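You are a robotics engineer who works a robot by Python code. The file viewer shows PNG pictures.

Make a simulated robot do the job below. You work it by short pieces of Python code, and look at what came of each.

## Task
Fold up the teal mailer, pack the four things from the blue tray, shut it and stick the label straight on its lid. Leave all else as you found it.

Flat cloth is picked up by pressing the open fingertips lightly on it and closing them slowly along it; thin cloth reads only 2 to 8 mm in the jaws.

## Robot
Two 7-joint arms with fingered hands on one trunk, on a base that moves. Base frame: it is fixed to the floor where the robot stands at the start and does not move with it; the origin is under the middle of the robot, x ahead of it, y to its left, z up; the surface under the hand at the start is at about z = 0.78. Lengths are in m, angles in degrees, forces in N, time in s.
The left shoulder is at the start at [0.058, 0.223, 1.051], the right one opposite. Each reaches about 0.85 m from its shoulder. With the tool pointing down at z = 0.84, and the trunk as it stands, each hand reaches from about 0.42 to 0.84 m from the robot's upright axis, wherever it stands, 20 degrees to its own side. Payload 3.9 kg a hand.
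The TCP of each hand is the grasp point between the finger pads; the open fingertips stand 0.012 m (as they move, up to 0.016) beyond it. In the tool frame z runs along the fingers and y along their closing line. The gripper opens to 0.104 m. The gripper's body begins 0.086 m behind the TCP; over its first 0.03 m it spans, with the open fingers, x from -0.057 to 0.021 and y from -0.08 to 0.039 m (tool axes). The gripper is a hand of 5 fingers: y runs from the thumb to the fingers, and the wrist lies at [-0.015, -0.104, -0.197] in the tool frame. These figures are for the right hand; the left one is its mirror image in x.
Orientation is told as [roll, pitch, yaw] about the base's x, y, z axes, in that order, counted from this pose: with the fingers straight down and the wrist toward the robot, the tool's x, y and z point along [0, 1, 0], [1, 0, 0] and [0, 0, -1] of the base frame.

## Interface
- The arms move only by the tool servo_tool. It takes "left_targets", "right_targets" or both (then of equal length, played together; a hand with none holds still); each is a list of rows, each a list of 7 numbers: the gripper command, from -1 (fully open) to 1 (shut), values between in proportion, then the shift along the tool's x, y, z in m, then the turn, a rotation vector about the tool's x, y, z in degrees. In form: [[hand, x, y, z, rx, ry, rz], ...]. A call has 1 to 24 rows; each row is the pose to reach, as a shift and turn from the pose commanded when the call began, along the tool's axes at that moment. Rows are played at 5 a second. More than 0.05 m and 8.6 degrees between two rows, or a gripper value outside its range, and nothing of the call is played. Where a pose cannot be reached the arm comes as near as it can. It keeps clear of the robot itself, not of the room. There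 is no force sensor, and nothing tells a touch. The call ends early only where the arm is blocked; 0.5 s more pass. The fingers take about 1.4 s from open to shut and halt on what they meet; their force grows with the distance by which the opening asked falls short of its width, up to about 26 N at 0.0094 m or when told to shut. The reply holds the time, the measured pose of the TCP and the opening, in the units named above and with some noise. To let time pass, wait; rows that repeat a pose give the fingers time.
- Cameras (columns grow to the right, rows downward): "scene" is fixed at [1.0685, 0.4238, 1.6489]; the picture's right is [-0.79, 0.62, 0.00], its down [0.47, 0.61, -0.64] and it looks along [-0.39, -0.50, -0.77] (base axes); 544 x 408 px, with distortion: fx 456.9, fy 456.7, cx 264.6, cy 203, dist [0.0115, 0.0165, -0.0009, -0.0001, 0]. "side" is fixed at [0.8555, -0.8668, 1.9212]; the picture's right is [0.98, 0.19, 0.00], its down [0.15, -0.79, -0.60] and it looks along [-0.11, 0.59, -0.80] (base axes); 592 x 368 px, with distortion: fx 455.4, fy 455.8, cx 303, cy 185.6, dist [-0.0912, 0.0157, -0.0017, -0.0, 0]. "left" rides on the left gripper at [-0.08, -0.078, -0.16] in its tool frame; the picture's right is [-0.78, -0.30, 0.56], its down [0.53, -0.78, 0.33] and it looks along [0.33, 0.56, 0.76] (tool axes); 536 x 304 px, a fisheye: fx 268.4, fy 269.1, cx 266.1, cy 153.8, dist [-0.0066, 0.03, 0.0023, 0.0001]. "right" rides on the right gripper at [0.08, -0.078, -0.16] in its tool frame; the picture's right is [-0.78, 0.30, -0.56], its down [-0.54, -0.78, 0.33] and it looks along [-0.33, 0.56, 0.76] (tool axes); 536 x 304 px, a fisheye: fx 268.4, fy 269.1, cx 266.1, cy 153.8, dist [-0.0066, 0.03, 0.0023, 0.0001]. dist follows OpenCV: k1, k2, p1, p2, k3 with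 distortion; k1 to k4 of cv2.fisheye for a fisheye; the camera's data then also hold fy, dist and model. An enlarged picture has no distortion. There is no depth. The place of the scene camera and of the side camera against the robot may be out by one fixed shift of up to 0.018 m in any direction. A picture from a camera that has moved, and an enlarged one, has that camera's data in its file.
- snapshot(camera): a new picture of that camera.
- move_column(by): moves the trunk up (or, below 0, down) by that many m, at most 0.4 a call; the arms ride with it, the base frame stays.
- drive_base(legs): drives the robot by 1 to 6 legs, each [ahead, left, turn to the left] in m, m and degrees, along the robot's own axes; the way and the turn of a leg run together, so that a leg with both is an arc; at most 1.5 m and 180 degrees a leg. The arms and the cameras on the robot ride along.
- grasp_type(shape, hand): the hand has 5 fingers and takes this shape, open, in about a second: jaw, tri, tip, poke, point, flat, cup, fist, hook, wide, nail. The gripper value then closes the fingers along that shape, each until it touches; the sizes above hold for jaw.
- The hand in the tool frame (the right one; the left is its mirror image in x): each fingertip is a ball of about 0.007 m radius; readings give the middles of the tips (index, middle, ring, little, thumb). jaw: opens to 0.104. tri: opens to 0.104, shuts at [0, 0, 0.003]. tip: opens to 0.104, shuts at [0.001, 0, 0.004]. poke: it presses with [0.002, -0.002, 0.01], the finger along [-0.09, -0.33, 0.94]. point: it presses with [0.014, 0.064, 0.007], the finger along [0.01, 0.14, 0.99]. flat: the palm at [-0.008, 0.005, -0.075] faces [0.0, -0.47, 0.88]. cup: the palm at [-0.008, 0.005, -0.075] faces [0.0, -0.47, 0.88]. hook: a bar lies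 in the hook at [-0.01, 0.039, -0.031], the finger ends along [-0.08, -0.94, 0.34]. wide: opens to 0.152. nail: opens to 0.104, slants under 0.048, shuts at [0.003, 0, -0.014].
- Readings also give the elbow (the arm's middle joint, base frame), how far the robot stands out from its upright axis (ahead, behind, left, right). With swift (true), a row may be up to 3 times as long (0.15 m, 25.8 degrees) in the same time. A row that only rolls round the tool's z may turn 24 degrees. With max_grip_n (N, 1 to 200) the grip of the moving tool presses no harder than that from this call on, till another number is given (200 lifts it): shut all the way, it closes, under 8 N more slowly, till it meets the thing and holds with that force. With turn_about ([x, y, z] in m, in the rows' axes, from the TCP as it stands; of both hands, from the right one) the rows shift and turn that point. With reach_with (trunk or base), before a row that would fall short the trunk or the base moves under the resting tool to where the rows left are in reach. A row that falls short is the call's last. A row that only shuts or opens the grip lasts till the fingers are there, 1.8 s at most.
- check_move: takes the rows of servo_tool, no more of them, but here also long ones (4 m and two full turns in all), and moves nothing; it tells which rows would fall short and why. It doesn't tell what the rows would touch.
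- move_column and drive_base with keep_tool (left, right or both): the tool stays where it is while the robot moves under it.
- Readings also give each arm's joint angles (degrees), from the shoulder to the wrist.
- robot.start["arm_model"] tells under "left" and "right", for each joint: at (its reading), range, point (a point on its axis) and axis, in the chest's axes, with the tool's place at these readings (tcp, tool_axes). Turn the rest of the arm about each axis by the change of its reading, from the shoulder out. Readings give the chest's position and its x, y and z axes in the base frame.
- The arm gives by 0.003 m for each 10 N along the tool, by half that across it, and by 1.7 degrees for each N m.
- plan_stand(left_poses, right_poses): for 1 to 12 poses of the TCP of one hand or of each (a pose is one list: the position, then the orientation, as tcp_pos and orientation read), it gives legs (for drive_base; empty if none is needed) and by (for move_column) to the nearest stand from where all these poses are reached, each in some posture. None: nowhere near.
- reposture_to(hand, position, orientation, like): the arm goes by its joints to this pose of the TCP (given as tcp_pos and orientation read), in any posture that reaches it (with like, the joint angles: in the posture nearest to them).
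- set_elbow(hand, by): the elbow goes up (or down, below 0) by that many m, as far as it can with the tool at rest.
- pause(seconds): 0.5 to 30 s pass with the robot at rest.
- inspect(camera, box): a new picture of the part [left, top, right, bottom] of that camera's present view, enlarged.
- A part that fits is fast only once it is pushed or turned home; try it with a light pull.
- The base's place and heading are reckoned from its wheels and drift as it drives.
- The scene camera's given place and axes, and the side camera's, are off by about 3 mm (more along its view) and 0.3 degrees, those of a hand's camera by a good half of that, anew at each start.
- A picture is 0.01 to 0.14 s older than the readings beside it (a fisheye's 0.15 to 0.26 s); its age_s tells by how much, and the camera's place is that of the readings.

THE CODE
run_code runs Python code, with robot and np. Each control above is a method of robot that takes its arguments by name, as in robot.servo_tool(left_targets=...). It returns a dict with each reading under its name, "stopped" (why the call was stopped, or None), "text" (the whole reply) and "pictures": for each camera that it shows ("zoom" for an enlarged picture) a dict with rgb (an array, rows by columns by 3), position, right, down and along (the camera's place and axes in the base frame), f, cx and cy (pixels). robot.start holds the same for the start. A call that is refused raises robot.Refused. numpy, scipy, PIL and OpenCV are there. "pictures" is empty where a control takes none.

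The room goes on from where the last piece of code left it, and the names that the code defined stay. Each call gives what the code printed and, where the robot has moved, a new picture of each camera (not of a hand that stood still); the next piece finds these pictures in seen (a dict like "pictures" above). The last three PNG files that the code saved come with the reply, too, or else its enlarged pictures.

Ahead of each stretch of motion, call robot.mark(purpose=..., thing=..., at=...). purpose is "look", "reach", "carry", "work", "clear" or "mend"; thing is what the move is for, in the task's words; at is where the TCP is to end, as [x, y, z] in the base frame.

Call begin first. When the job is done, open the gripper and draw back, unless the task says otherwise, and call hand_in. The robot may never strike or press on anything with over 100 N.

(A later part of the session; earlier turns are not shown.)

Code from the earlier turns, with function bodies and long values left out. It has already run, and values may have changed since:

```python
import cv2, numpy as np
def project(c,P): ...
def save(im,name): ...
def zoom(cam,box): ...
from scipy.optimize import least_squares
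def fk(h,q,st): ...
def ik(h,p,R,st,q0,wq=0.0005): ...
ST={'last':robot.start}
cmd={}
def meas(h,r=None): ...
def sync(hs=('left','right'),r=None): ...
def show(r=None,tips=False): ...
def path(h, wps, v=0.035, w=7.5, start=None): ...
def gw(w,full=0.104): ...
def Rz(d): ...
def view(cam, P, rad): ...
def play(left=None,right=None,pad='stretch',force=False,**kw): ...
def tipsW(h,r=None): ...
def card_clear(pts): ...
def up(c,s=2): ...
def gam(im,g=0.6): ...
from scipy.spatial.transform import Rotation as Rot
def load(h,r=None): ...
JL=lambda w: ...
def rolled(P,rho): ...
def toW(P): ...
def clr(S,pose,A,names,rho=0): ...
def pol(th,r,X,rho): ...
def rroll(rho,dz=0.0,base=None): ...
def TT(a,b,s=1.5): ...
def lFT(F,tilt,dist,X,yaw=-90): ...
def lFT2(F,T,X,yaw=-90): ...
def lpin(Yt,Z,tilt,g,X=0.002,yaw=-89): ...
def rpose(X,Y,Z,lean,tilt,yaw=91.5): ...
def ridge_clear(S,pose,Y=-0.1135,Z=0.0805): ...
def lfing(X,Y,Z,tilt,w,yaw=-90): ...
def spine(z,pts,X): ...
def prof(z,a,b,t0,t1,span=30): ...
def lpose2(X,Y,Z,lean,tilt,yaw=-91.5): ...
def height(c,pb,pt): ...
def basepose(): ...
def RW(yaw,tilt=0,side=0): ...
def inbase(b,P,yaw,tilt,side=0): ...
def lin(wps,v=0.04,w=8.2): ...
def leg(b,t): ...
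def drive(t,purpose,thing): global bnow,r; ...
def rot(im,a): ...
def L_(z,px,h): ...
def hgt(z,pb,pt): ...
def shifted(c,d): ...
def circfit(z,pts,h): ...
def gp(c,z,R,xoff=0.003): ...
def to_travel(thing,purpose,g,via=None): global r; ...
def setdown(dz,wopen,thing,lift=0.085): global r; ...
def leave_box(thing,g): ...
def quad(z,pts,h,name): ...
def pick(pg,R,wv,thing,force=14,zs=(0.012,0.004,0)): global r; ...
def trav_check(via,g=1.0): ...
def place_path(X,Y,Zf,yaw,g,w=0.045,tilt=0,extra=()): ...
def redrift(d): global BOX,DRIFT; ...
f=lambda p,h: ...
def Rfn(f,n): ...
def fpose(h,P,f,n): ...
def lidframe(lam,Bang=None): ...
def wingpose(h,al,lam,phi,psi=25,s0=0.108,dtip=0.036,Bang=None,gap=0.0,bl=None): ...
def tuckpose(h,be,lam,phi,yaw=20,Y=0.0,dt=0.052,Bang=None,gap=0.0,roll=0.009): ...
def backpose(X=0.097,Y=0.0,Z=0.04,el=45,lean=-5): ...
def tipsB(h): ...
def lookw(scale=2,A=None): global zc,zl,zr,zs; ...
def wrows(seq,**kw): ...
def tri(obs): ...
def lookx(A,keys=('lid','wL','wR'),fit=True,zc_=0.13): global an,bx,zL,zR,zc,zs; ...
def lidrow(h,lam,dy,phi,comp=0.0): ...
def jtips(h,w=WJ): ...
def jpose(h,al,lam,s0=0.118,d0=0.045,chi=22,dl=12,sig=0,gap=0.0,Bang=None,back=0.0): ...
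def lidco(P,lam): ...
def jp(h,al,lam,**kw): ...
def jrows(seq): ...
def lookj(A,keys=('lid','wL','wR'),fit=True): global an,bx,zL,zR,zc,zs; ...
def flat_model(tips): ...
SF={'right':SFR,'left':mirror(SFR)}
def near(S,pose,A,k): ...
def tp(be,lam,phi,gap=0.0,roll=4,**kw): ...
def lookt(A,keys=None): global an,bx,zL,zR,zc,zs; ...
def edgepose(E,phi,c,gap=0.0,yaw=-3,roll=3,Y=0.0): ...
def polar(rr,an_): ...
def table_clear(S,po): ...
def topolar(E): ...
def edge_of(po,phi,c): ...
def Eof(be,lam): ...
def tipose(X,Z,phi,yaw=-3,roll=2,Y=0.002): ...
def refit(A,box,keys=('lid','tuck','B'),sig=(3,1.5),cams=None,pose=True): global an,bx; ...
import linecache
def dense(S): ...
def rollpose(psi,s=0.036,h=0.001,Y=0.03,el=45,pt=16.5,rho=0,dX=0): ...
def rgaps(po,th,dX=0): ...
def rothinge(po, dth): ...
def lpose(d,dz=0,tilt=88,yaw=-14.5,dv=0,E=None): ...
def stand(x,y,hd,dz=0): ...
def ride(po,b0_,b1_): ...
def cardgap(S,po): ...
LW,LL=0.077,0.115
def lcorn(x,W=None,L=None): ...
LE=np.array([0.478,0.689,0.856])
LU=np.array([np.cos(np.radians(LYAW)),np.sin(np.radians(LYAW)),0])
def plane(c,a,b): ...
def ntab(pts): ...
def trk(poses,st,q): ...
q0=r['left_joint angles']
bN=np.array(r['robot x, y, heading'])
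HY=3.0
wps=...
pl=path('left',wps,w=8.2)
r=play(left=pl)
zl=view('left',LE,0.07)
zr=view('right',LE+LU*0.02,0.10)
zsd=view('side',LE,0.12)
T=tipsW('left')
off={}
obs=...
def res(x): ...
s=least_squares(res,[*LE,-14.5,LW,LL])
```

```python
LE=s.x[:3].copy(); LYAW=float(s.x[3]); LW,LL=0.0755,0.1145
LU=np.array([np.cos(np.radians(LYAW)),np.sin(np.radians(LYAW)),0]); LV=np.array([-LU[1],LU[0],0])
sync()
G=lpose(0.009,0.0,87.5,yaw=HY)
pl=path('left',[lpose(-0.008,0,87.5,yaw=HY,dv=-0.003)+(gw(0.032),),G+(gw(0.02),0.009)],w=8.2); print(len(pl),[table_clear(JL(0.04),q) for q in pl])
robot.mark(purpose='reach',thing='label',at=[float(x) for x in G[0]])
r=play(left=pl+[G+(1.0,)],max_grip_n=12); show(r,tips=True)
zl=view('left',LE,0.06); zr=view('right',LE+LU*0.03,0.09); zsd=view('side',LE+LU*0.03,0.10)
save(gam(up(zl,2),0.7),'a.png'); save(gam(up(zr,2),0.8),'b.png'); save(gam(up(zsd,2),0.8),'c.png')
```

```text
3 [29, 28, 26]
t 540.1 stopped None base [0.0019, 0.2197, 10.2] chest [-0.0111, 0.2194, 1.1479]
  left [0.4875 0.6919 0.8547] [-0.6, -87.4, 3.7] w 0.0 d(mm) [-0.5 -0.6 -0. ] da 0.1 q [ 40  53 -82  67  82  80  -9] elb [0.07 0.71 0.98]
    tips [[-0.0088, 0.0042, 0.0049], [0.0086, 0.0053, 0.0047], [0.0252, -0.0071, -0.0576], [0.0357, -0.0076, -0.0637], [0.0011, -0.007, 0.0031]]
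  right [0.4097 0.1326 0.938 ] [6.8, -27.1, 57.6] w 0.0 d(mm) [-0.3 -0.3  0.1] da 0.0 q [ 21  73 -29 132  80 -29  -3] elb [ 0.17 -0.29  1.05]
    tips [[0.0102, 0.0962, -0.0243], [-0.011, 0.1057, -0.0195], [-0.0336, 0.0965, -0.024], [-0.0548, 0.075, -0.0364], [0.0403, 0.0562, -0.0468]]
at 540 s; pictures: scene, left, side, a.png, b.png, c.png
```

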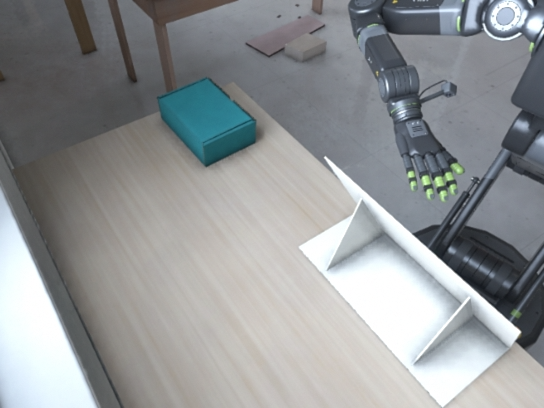

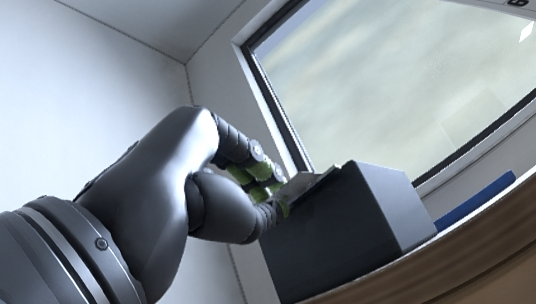

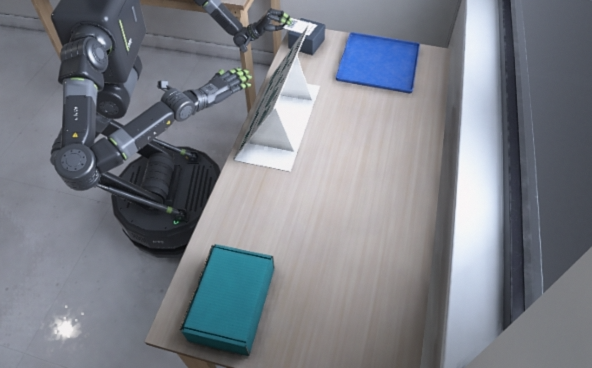

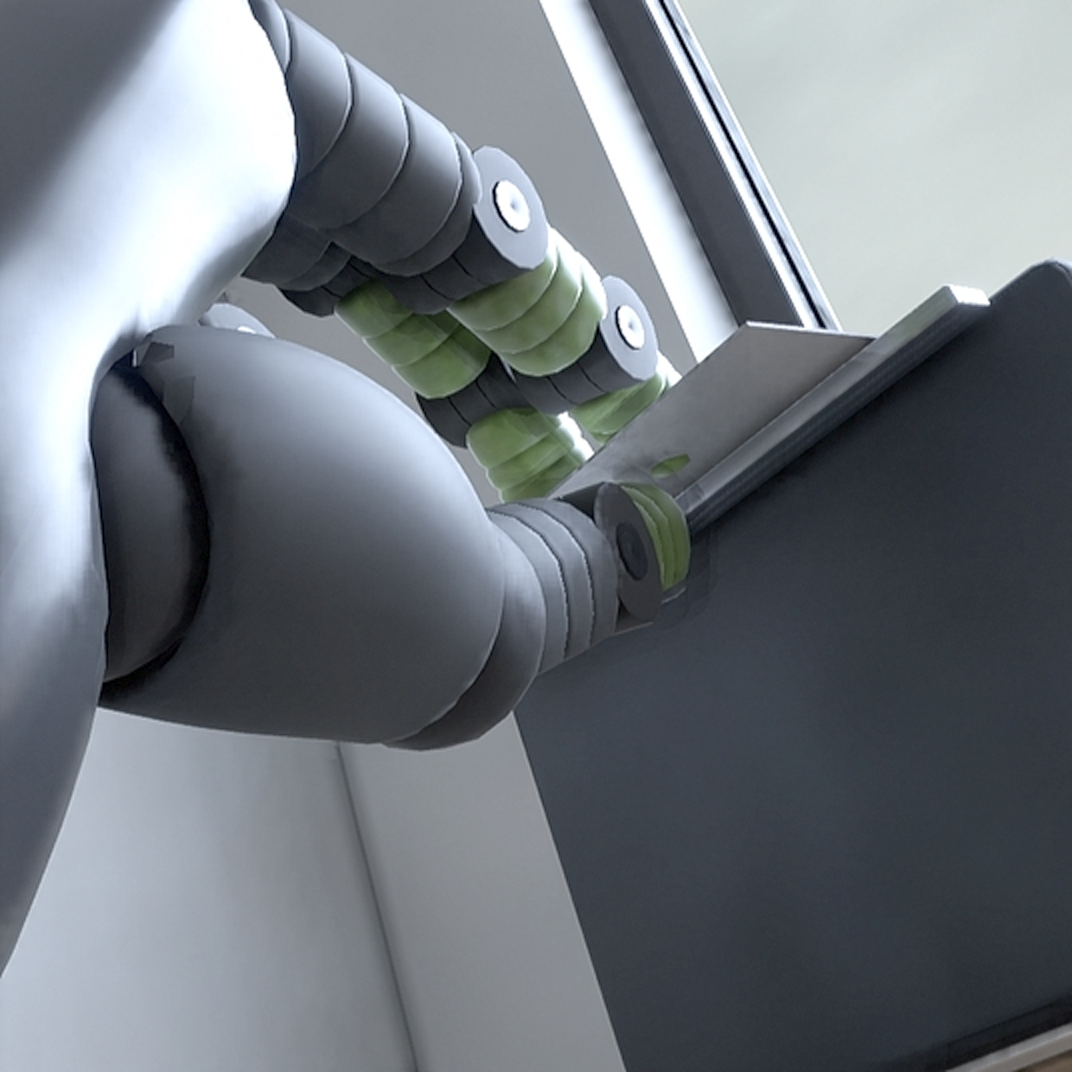

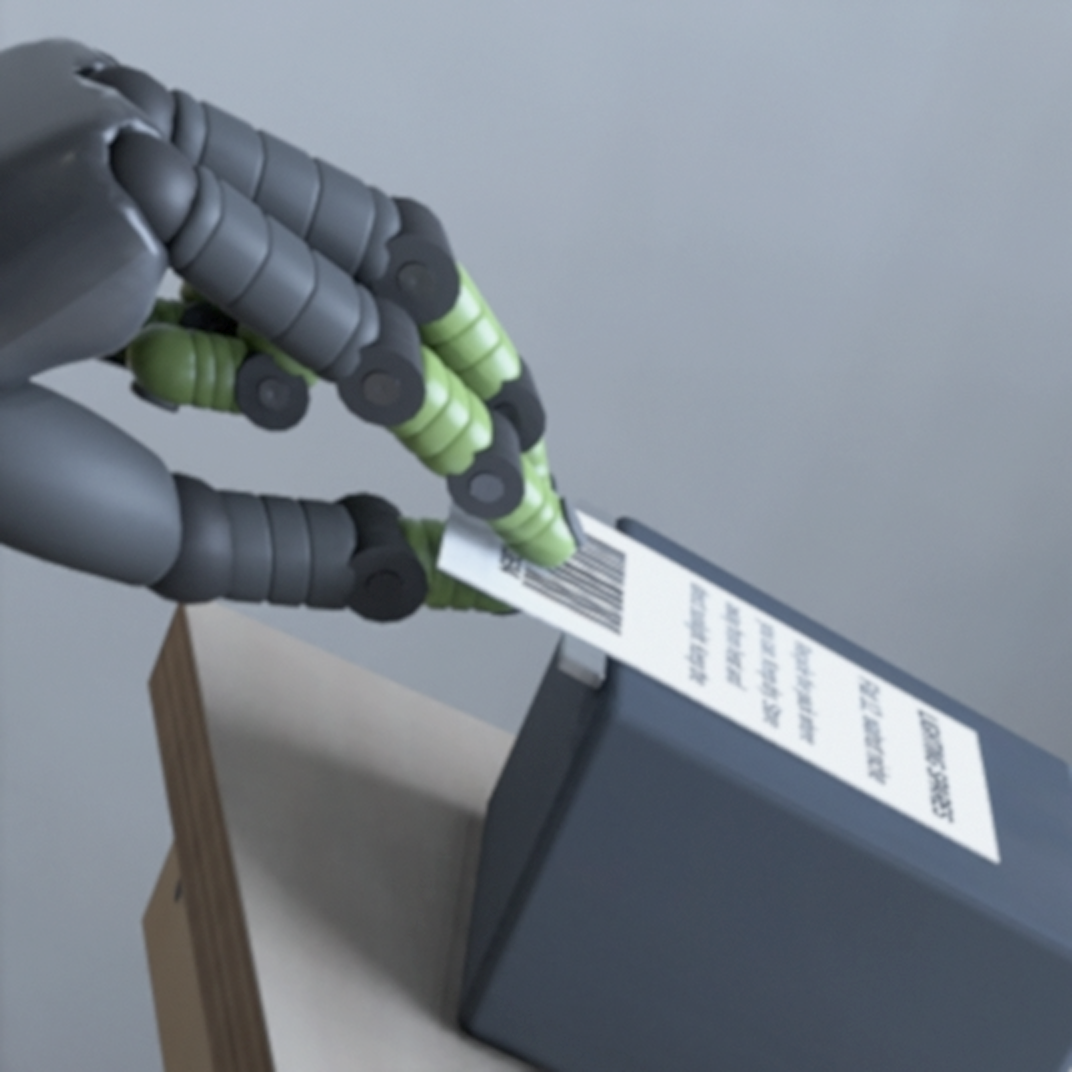

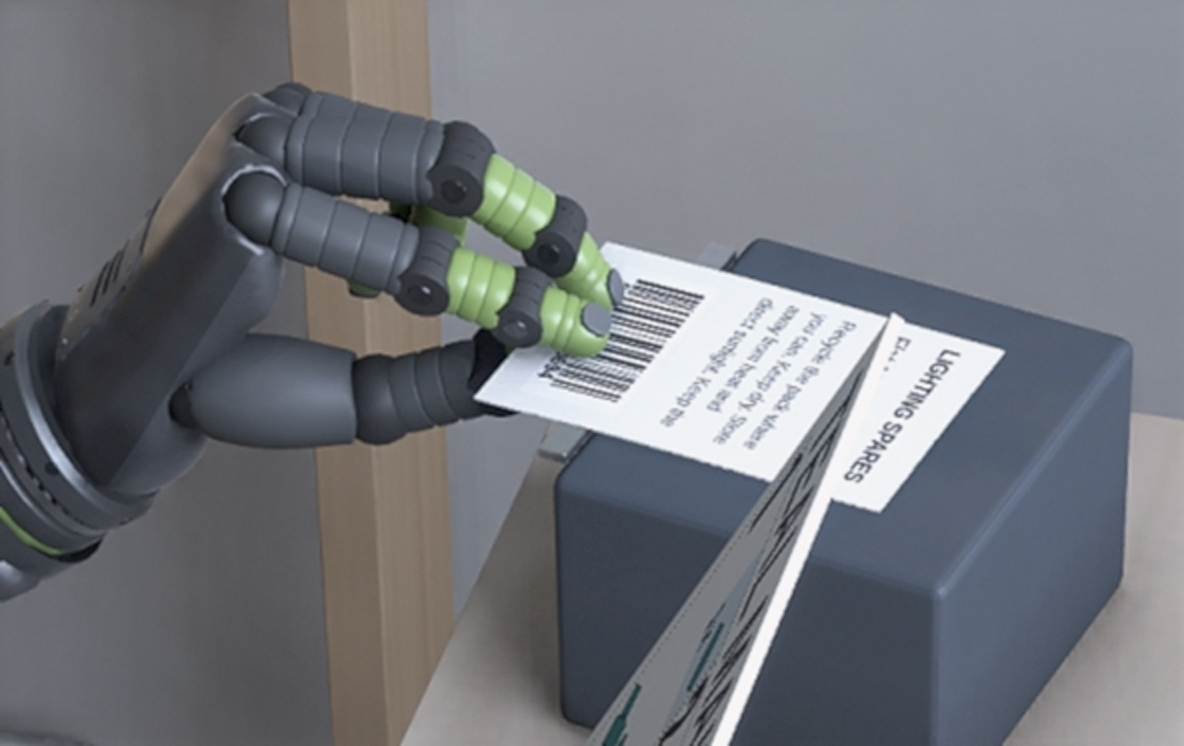

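```python
pl=[lpose(0.009-d,dz,87.5,yaw=HY)+(1.0,) for d,dz in ((0.004,0.0007),(0.010,0.002),(0.018,0.004),(0.028,0.007))]
robot.mark(purpose='work',thing='label',at=[float(x) for x in pl[-1][0]])
r=play(left=pl); show(r,tips=True); load('left')
zl=view('left',LE,0.07); zr=view('right',LE+LU*0.02,0.10); zsd=view('side',LE+LU*0.03,0.10)
save(gam(up(zl,2),0.7),'a.png'); save(gam(up(zr,2),0.8),'b.png'); save(gam(up(zsd,2),0.8),'c.png')
```

```text
t 542.0 stopped None base [0.0019, 0.2197, 10.2] chest [-0.0108, 0.2198, 1.1478]
  left [0.4601 0.6971 0.8616] [-0.5, -87.2, 3.6] w 0.0 d(mm) [-0.8 -2.2 -0.1] da 0.3 q [ 38  58 -82  73  82  81 -11] elb [0.05 0.73 0.99]
    tips [[-0.0092, 0.0029, 0.0042], [0.0072, 0.0038, 0.0038], [0.0258, -0.0046, -0.0651], [0.0371, -0.0059, -0.0709], [-0.0006, -0.0053, 0.0028]]
  right [0.4099 0.1329 0.938 ] [6.8, -27.1, 57.6] w 0.0 d(mm) [-0.1  0.   0.1] da 0.0 q [ 21  73 -29 132  80 -29  -3] elb [ 0.17 -0.29  1.05]
    tips [[0.0102, 0.0962, -0.0243], [-0.011, 0.1057, -0.0195], [-0.0336, 0.0965, -0.024], [-0.0548, 0.075, -0.0364], [0.0403, 0.0562, -0.0468]]
left F(box) [ -1.7 -14.5  -0.9] rot dev(box) [-0.05  0.3   0.1 ] M [-0.03  0.17  0.06] tcp box [-0.1677  1.1415  0.0841]
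at 542 s; pictures: scene, left, side, a.png, b.png, c.png
```

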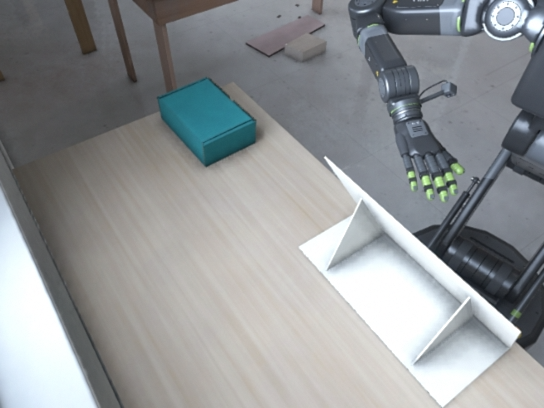

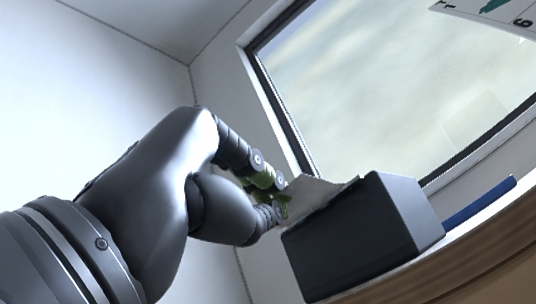

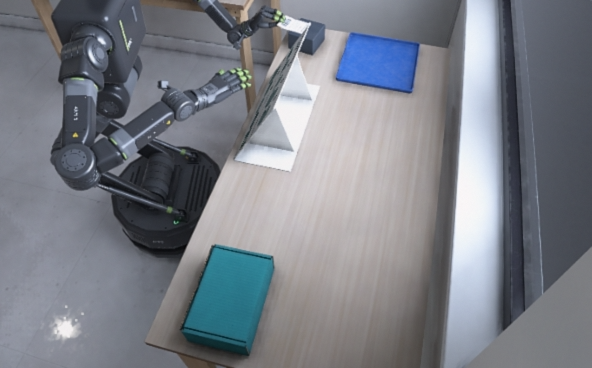

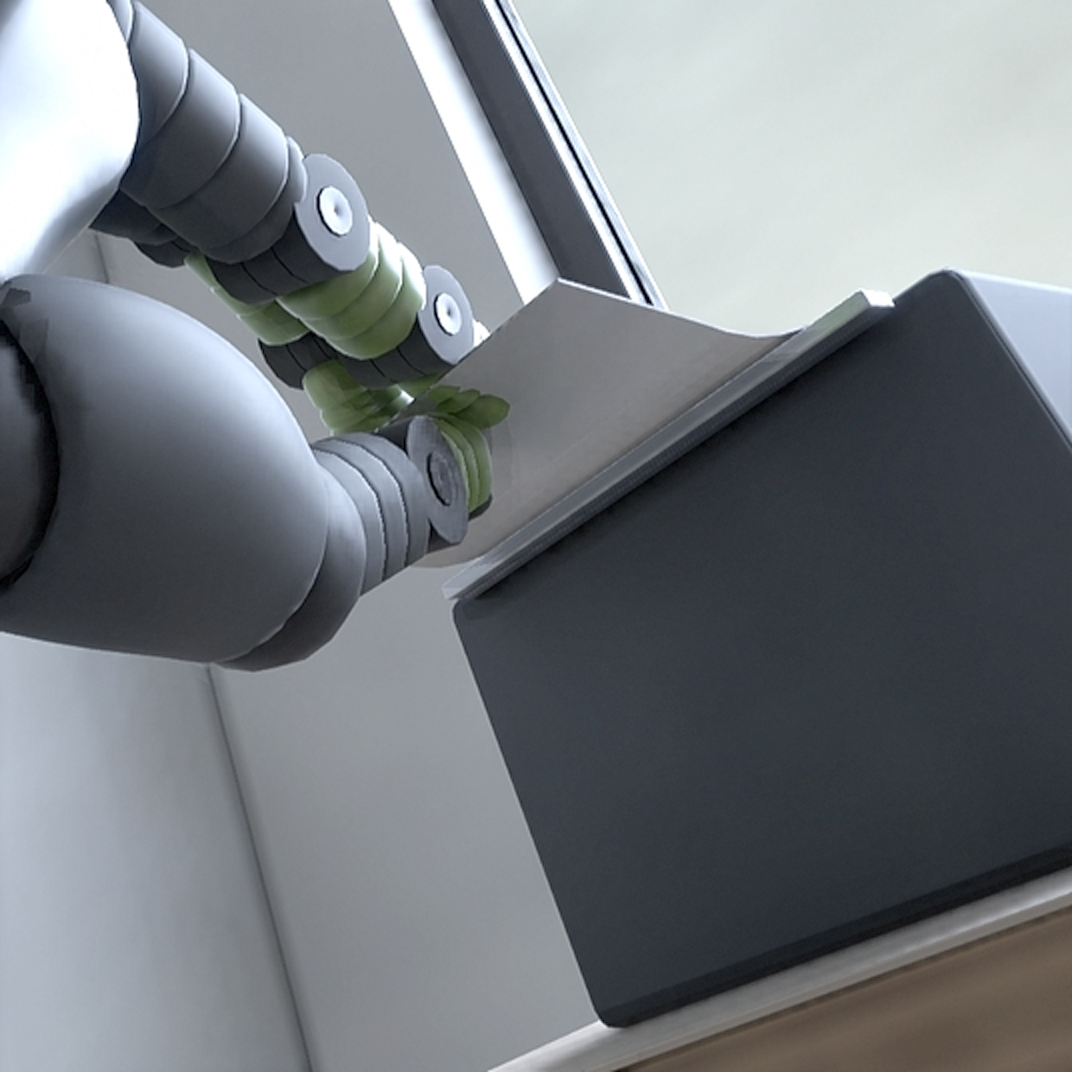

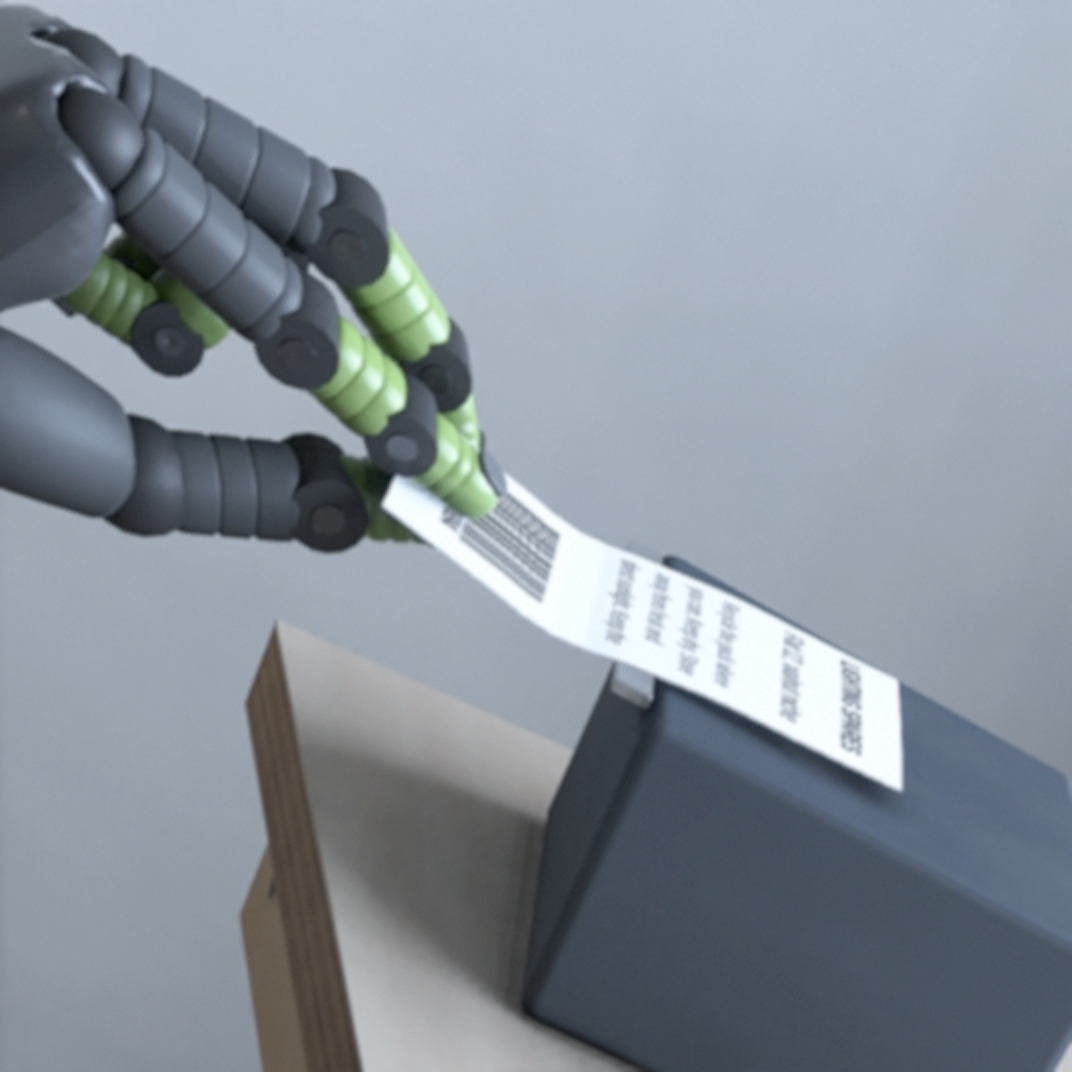

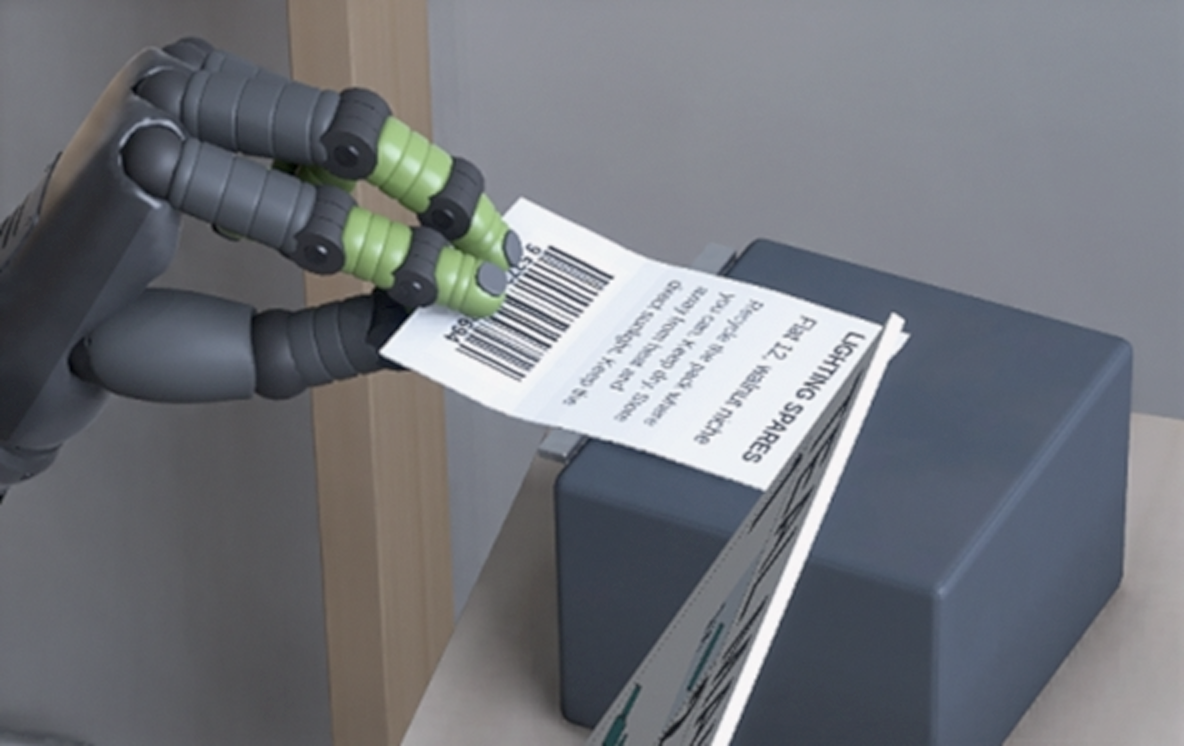

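```python
wps=[lpose(-0.040,0.022,87,yaw=HY,dv=-0.003)+(1.0,0.016),lpose(-0.062,0.05,85,yaw=HY,dv=-0.025)+(1.0,0.022),lpose(-0.075,0.085,82,yaw=HY,dv=-0.075)+(1.0,0.025)]
pl=path('left',wps); trk(pl[1::2]+pl[-1:],r,r['left_joint angles'])
robot.mark(purpose='carry',thing='label',at=[float(x) for x in pl[-1][0]])
r=play(left=pl); show(r,tips=True)
P=meas('left')[0]+LU*0.045
zl=view('left',P,0.09); zr=view('right',P,0.10); zsd=view('side',P,0.10)
save(gam(up(zl,2),0.7),'a.png'); save(gam(up(zr,2),0.8),'b.png'); save(gam(up(zsd,2),0.8),'c.png')
```

```text
e 0.000 0.0 [ 37.  62. -82.  80.  83.  81. -13.] elb [0.03 0.74 1.  ] wr [0.24 0.71 0.78] card 0.308 ntab 104
  e 0.000 0.0 [ 36.  70. -82.  93.  85.  80. -19.] elb [0.01 0.76 1.03] wr [0.21 0.69 0.82] card 0.319 ntab 118
  e 0.000 0.0 [ 35.  74. -82. 105.  87.  78. -27.] elb [-0.01  0.76  1.05] wr [0.19 0.66 0.85] card 0.319 ntab 146
  e 0.000 0.0 [ 35.  76. -82. 111.  89.  77. -30.] elb [-0.02  0.77  1.06] wr [0.18 0.64 0.86] card 0.321 ntab 161
t 543.9 stopped None base [0.0019, 0.2197, 10.2] chest [-0.0113, 0.2198, 1.1478]
  left [0.3867 0.6373 0.9403] [-0.5, -81.6, 3.5] w 0.0 d(mm) [-1.6 -2.9  0.6] da 0.4 q [ 33  77 -80 111  89  77 -30] elb [-0.02  0.76  1.07]
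    tips [[-0.0092, 0.0029, 0.0042], [0.0072, 0.0038, 0.0038], [0.0249, -0.0044, -0.0659], [0.0371, -0.0059, -0.0709], [-0.0012, -0.0065, 0.0014]]
  right [0.4095 0.133  0.9382] [6.8, -27.1, 57.6] w 0.0 d(mm) [-0.5  0.1  0.3] da 0.0 q [ 21  73 -29 132  80 -29  -3] elb [ 0.17 -0.29  1.05]
    tips [[0.0102, 0.0962, -0.0243], [-0.011, 0.1057, -0.0195], [-0.0336, 0.0965, -0.024], [-0.0548, 0.075, -0.0364], [0.0403, 0.0562, -0.0468]]
at 544 s; pictures: scene, left, side, a.png, b.png, c.png
```

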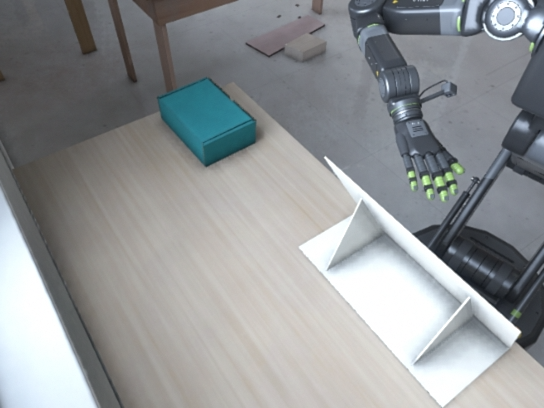

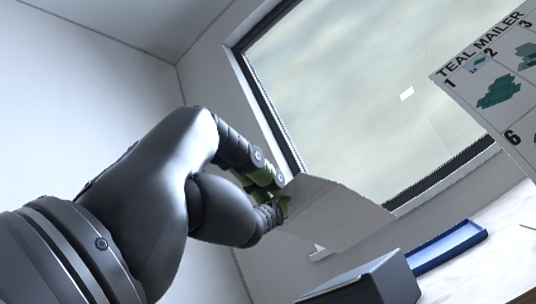

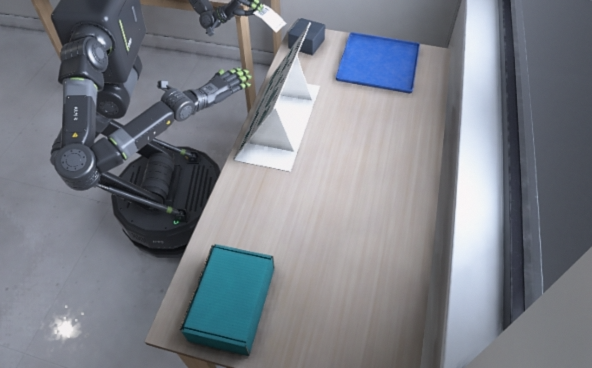

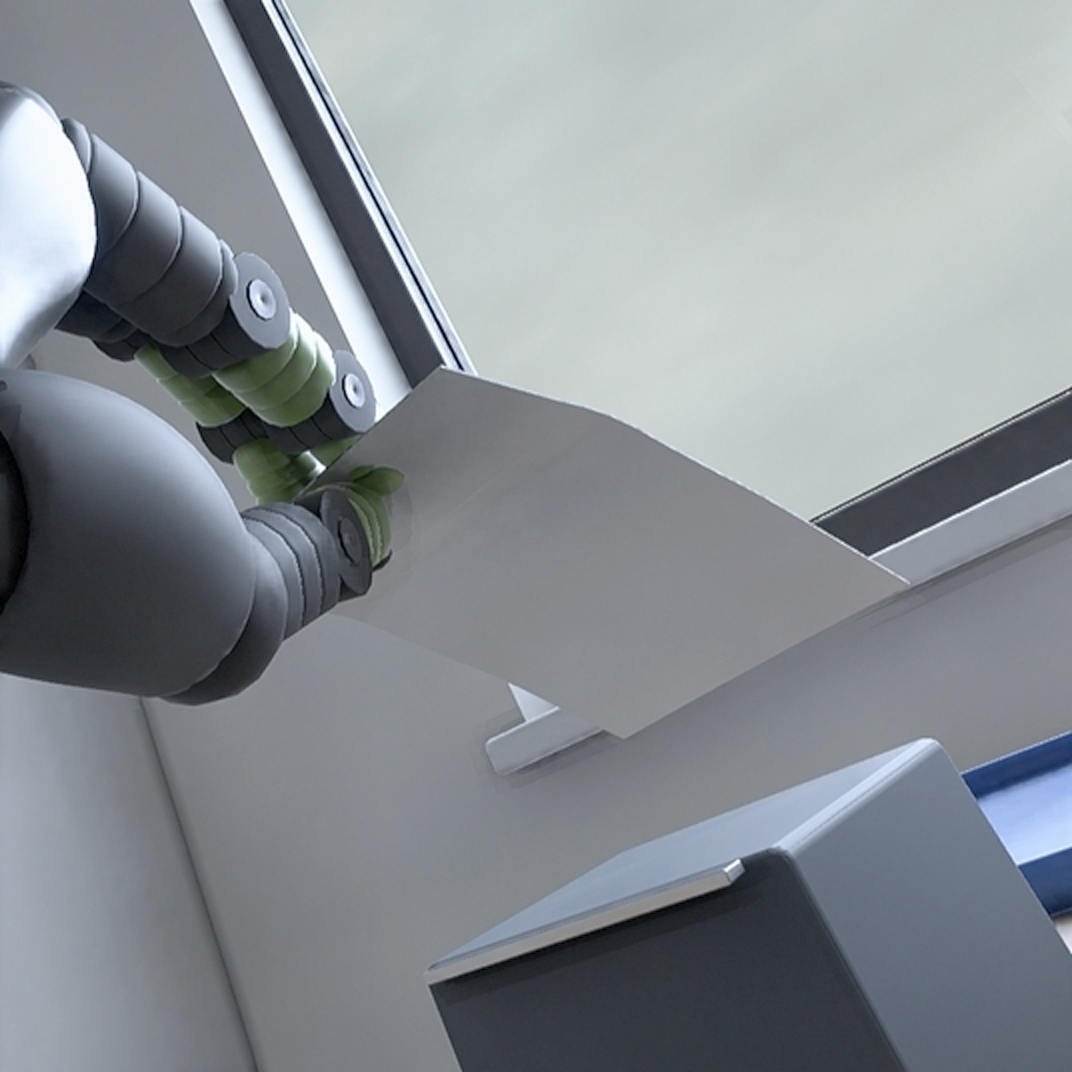

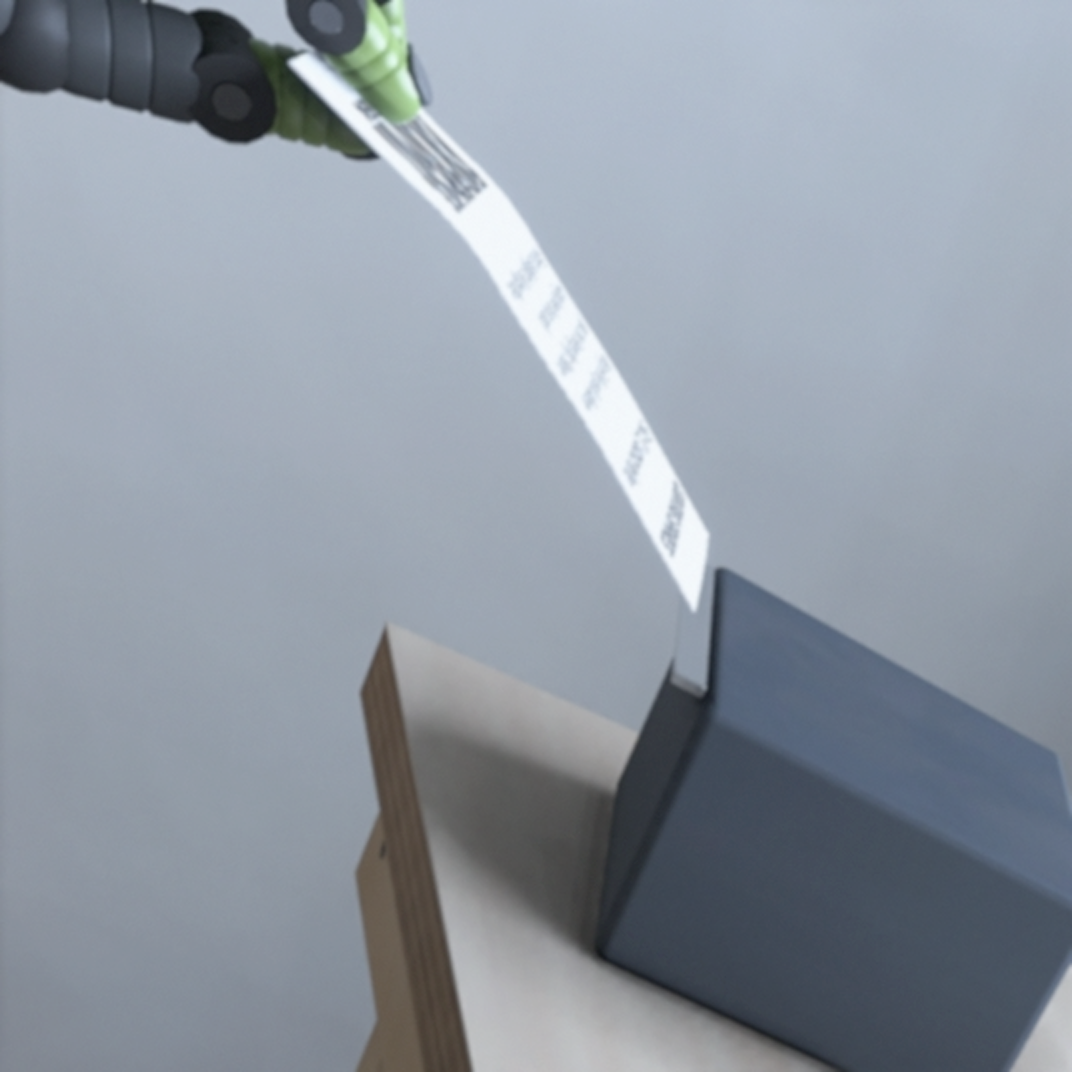

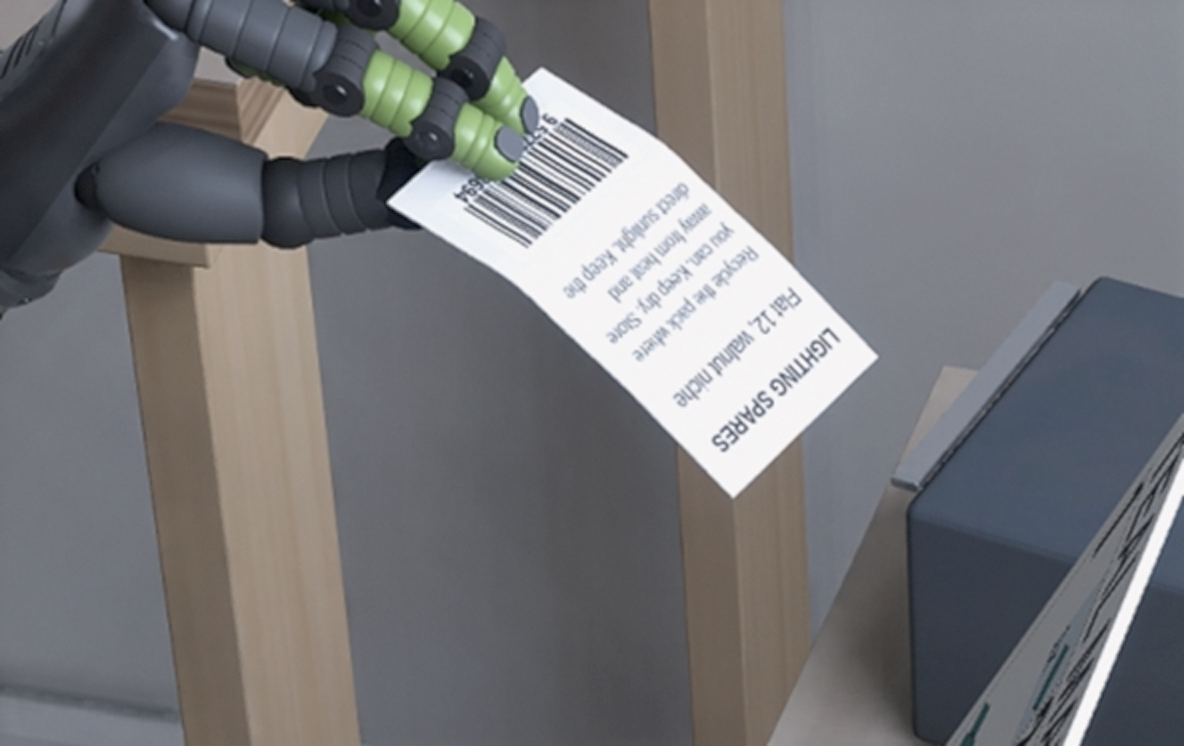

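```python
def lchain(x,L=None):
    # x: E(3), yaw, pitch (down +), roll, a1, a2 (down +); returns 4 stations x (left,right)
    L=L or LL; Q=Rz(x[3])@Rot.from_euler('y',x[4],degrees=True).as_matrix()@Rot.from_euler('x',x[5],degrees=True).as_matrix()
    P=np.array(x[:3],float); out=[]; v=Q[:,1]*LW/2
    for a in (0,x[6],x[7],None):
        out.append([P+v,P-v])
        if a is None: break
        Q=Q@Rot.from_euler('y',a,degrees=True).as_matrix(); P=P+Q[:,0]*L/3
    return np.array(out)
def lfit(obs,x0,offs,prior=None):
    def res(x):
        C=lchain(x); out=[(np.array(project(c,C[i][j]))-(np.array(u)-offs.get(k,0))/2)/c['f']*1000*np.linalg.norm(C[i][j]-c['position'])*w for c,k,i,j,u,w in obs]
        return np.concatenate(out+[(x[6:]-np.array(x0[6:]))*0.03])
    s=least_squares(res,x0,x_scale=[.001]*3+[1]*5); print(s.x.round(4),'rms',np.sqrt((s.fun**2).mean()).round(2)); return s.x
T=tipsW('left'); off2={'zl':off['zl']*zl['f']/ (0.143*0+zl['f'])*0.07/0.09,'zr':off['zr']}
off2['zsd']=np.array((497,160))-np.array(project(zsd,T[0]))*2; print(off2)
obs=[(zl,'zl',0,1,(443,367),1),(zl,'zl',1,1,(607,414),.5),(zl,'zl',3,1,(909,584),1),(zl,'zl',3,0,(624,738),1),
     (zsd,'zsd',0,0,(541,67),1),(zsd,'zsd',0,1,(387,203),1),(zsd,'zsd',1,0,(668,145),.5),(zsd,'zsd',1,1,(508,280),.5),(zsd,'zsd',3,0,(879,357),1),(zsd,'zsd',3,1,(733,498),1),
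     (zr,'zr',0,1,(290,62),1),(zr,'zr',1,1,(467,238),.5),(zr,'zr',3,0,(710,533),1),(zr,'zr',3,1,(695,611),1)]
pm,Rm=meas('left')[:2]
xl=lfit(obs,[*(pm-LU*0.009),-14,20,0,15,4],off2)
C=lchain(xl); LT=(C-pm)@Rm; print(LT.round(4)); print((C-pm).mean(1).round(4))
print('edge dirs',[np.degrees(np.arctan2(*(C[i][0]-C[i][1])[1::-1])).round(1)-90 for i in (0,3)],'far edge dz',(C[3][0]-C[3][1])[2].round(4))
```

```text
{'zl': array([10.528, -5.331]), 'zr': array([ 9.0274, -6.251 ]), 'zsd': array([ 62.5966, -23.5544])}
[  0.3805   0.64     0.9413 -17.0781  16.3576  -2.654    9.4429  15.5105] rms 0.62
[[[ 0.0386  0.0003  0.0065]
  [-0.0326 -0.0001 -0.0187]]

 [[ 0.026  -0.0053  0.0421]
  [-0.0452 -0.0057  0.0169]]

 [[ 0.014  -0.0171  0.0764]
  [-0.0572 -0.0175  0.0512]]

 [[ 0.0034 -0.0381  0.1064]
  [-0.0677 -0.0385  0.0812]]]
[[-0.0062  0.0027  0.001 ]
 [ 0.0289 -0.0081 -0.0098]
 [ 0.0616 -0.0185 -0.0264]
 [ 0.0888 -0.0276 -0.0515]]
edge dirs [np.float64(-16.299999999999997), np.float64(-16.299999999999997)] far edge dz -0.0034
at 544 s; pictures: none, as the robot has not moved
```

```python
z1=zoom('right',[215,190,329,304]); save(gam(up(z1,2),0.7),'a.png')
z2=zoom('right',[170,120,354,304]); save(gam(up(z2,2),0.7),'b.png')
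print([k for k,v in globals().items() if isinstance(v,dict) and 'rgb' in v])
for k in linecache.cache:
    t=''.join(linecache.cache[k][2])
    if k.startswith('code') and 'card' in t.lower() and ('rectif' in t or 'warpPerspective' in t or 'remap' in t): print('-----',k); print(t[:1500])
```

```text
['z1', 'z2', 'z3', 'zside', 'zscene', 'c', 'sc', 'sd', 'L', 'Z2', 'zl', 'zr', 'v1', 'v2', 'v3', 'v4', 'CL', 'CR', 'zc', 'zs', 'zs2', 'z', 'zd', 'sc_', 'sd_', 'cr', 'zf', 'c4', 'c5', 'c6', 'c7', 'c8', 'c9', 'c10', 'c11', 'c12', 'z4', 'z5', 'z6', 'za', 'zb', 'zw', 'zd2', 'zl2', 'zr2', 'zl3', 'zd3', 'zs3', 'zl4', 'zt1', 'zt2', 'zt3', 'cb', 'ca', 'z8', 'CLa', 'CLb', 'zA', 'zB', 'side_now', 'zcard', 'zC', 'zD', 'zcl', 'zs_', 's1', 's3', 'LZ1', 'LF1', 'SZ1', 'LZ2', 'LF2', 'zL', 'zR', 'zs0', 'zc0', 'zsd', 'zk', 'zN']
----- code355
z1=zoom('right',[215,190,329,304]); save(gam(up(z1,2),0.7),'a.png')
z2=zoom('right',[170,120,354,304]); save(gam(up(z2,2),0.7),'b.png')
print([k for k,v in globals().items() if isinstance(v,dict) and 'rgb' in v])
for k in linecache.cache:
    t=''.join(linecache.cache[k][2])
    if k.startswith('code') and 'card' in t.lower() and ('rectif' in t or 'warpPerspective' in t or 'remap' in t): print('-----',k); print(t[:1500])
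at 544 s; pictures: a.png, b.png
```

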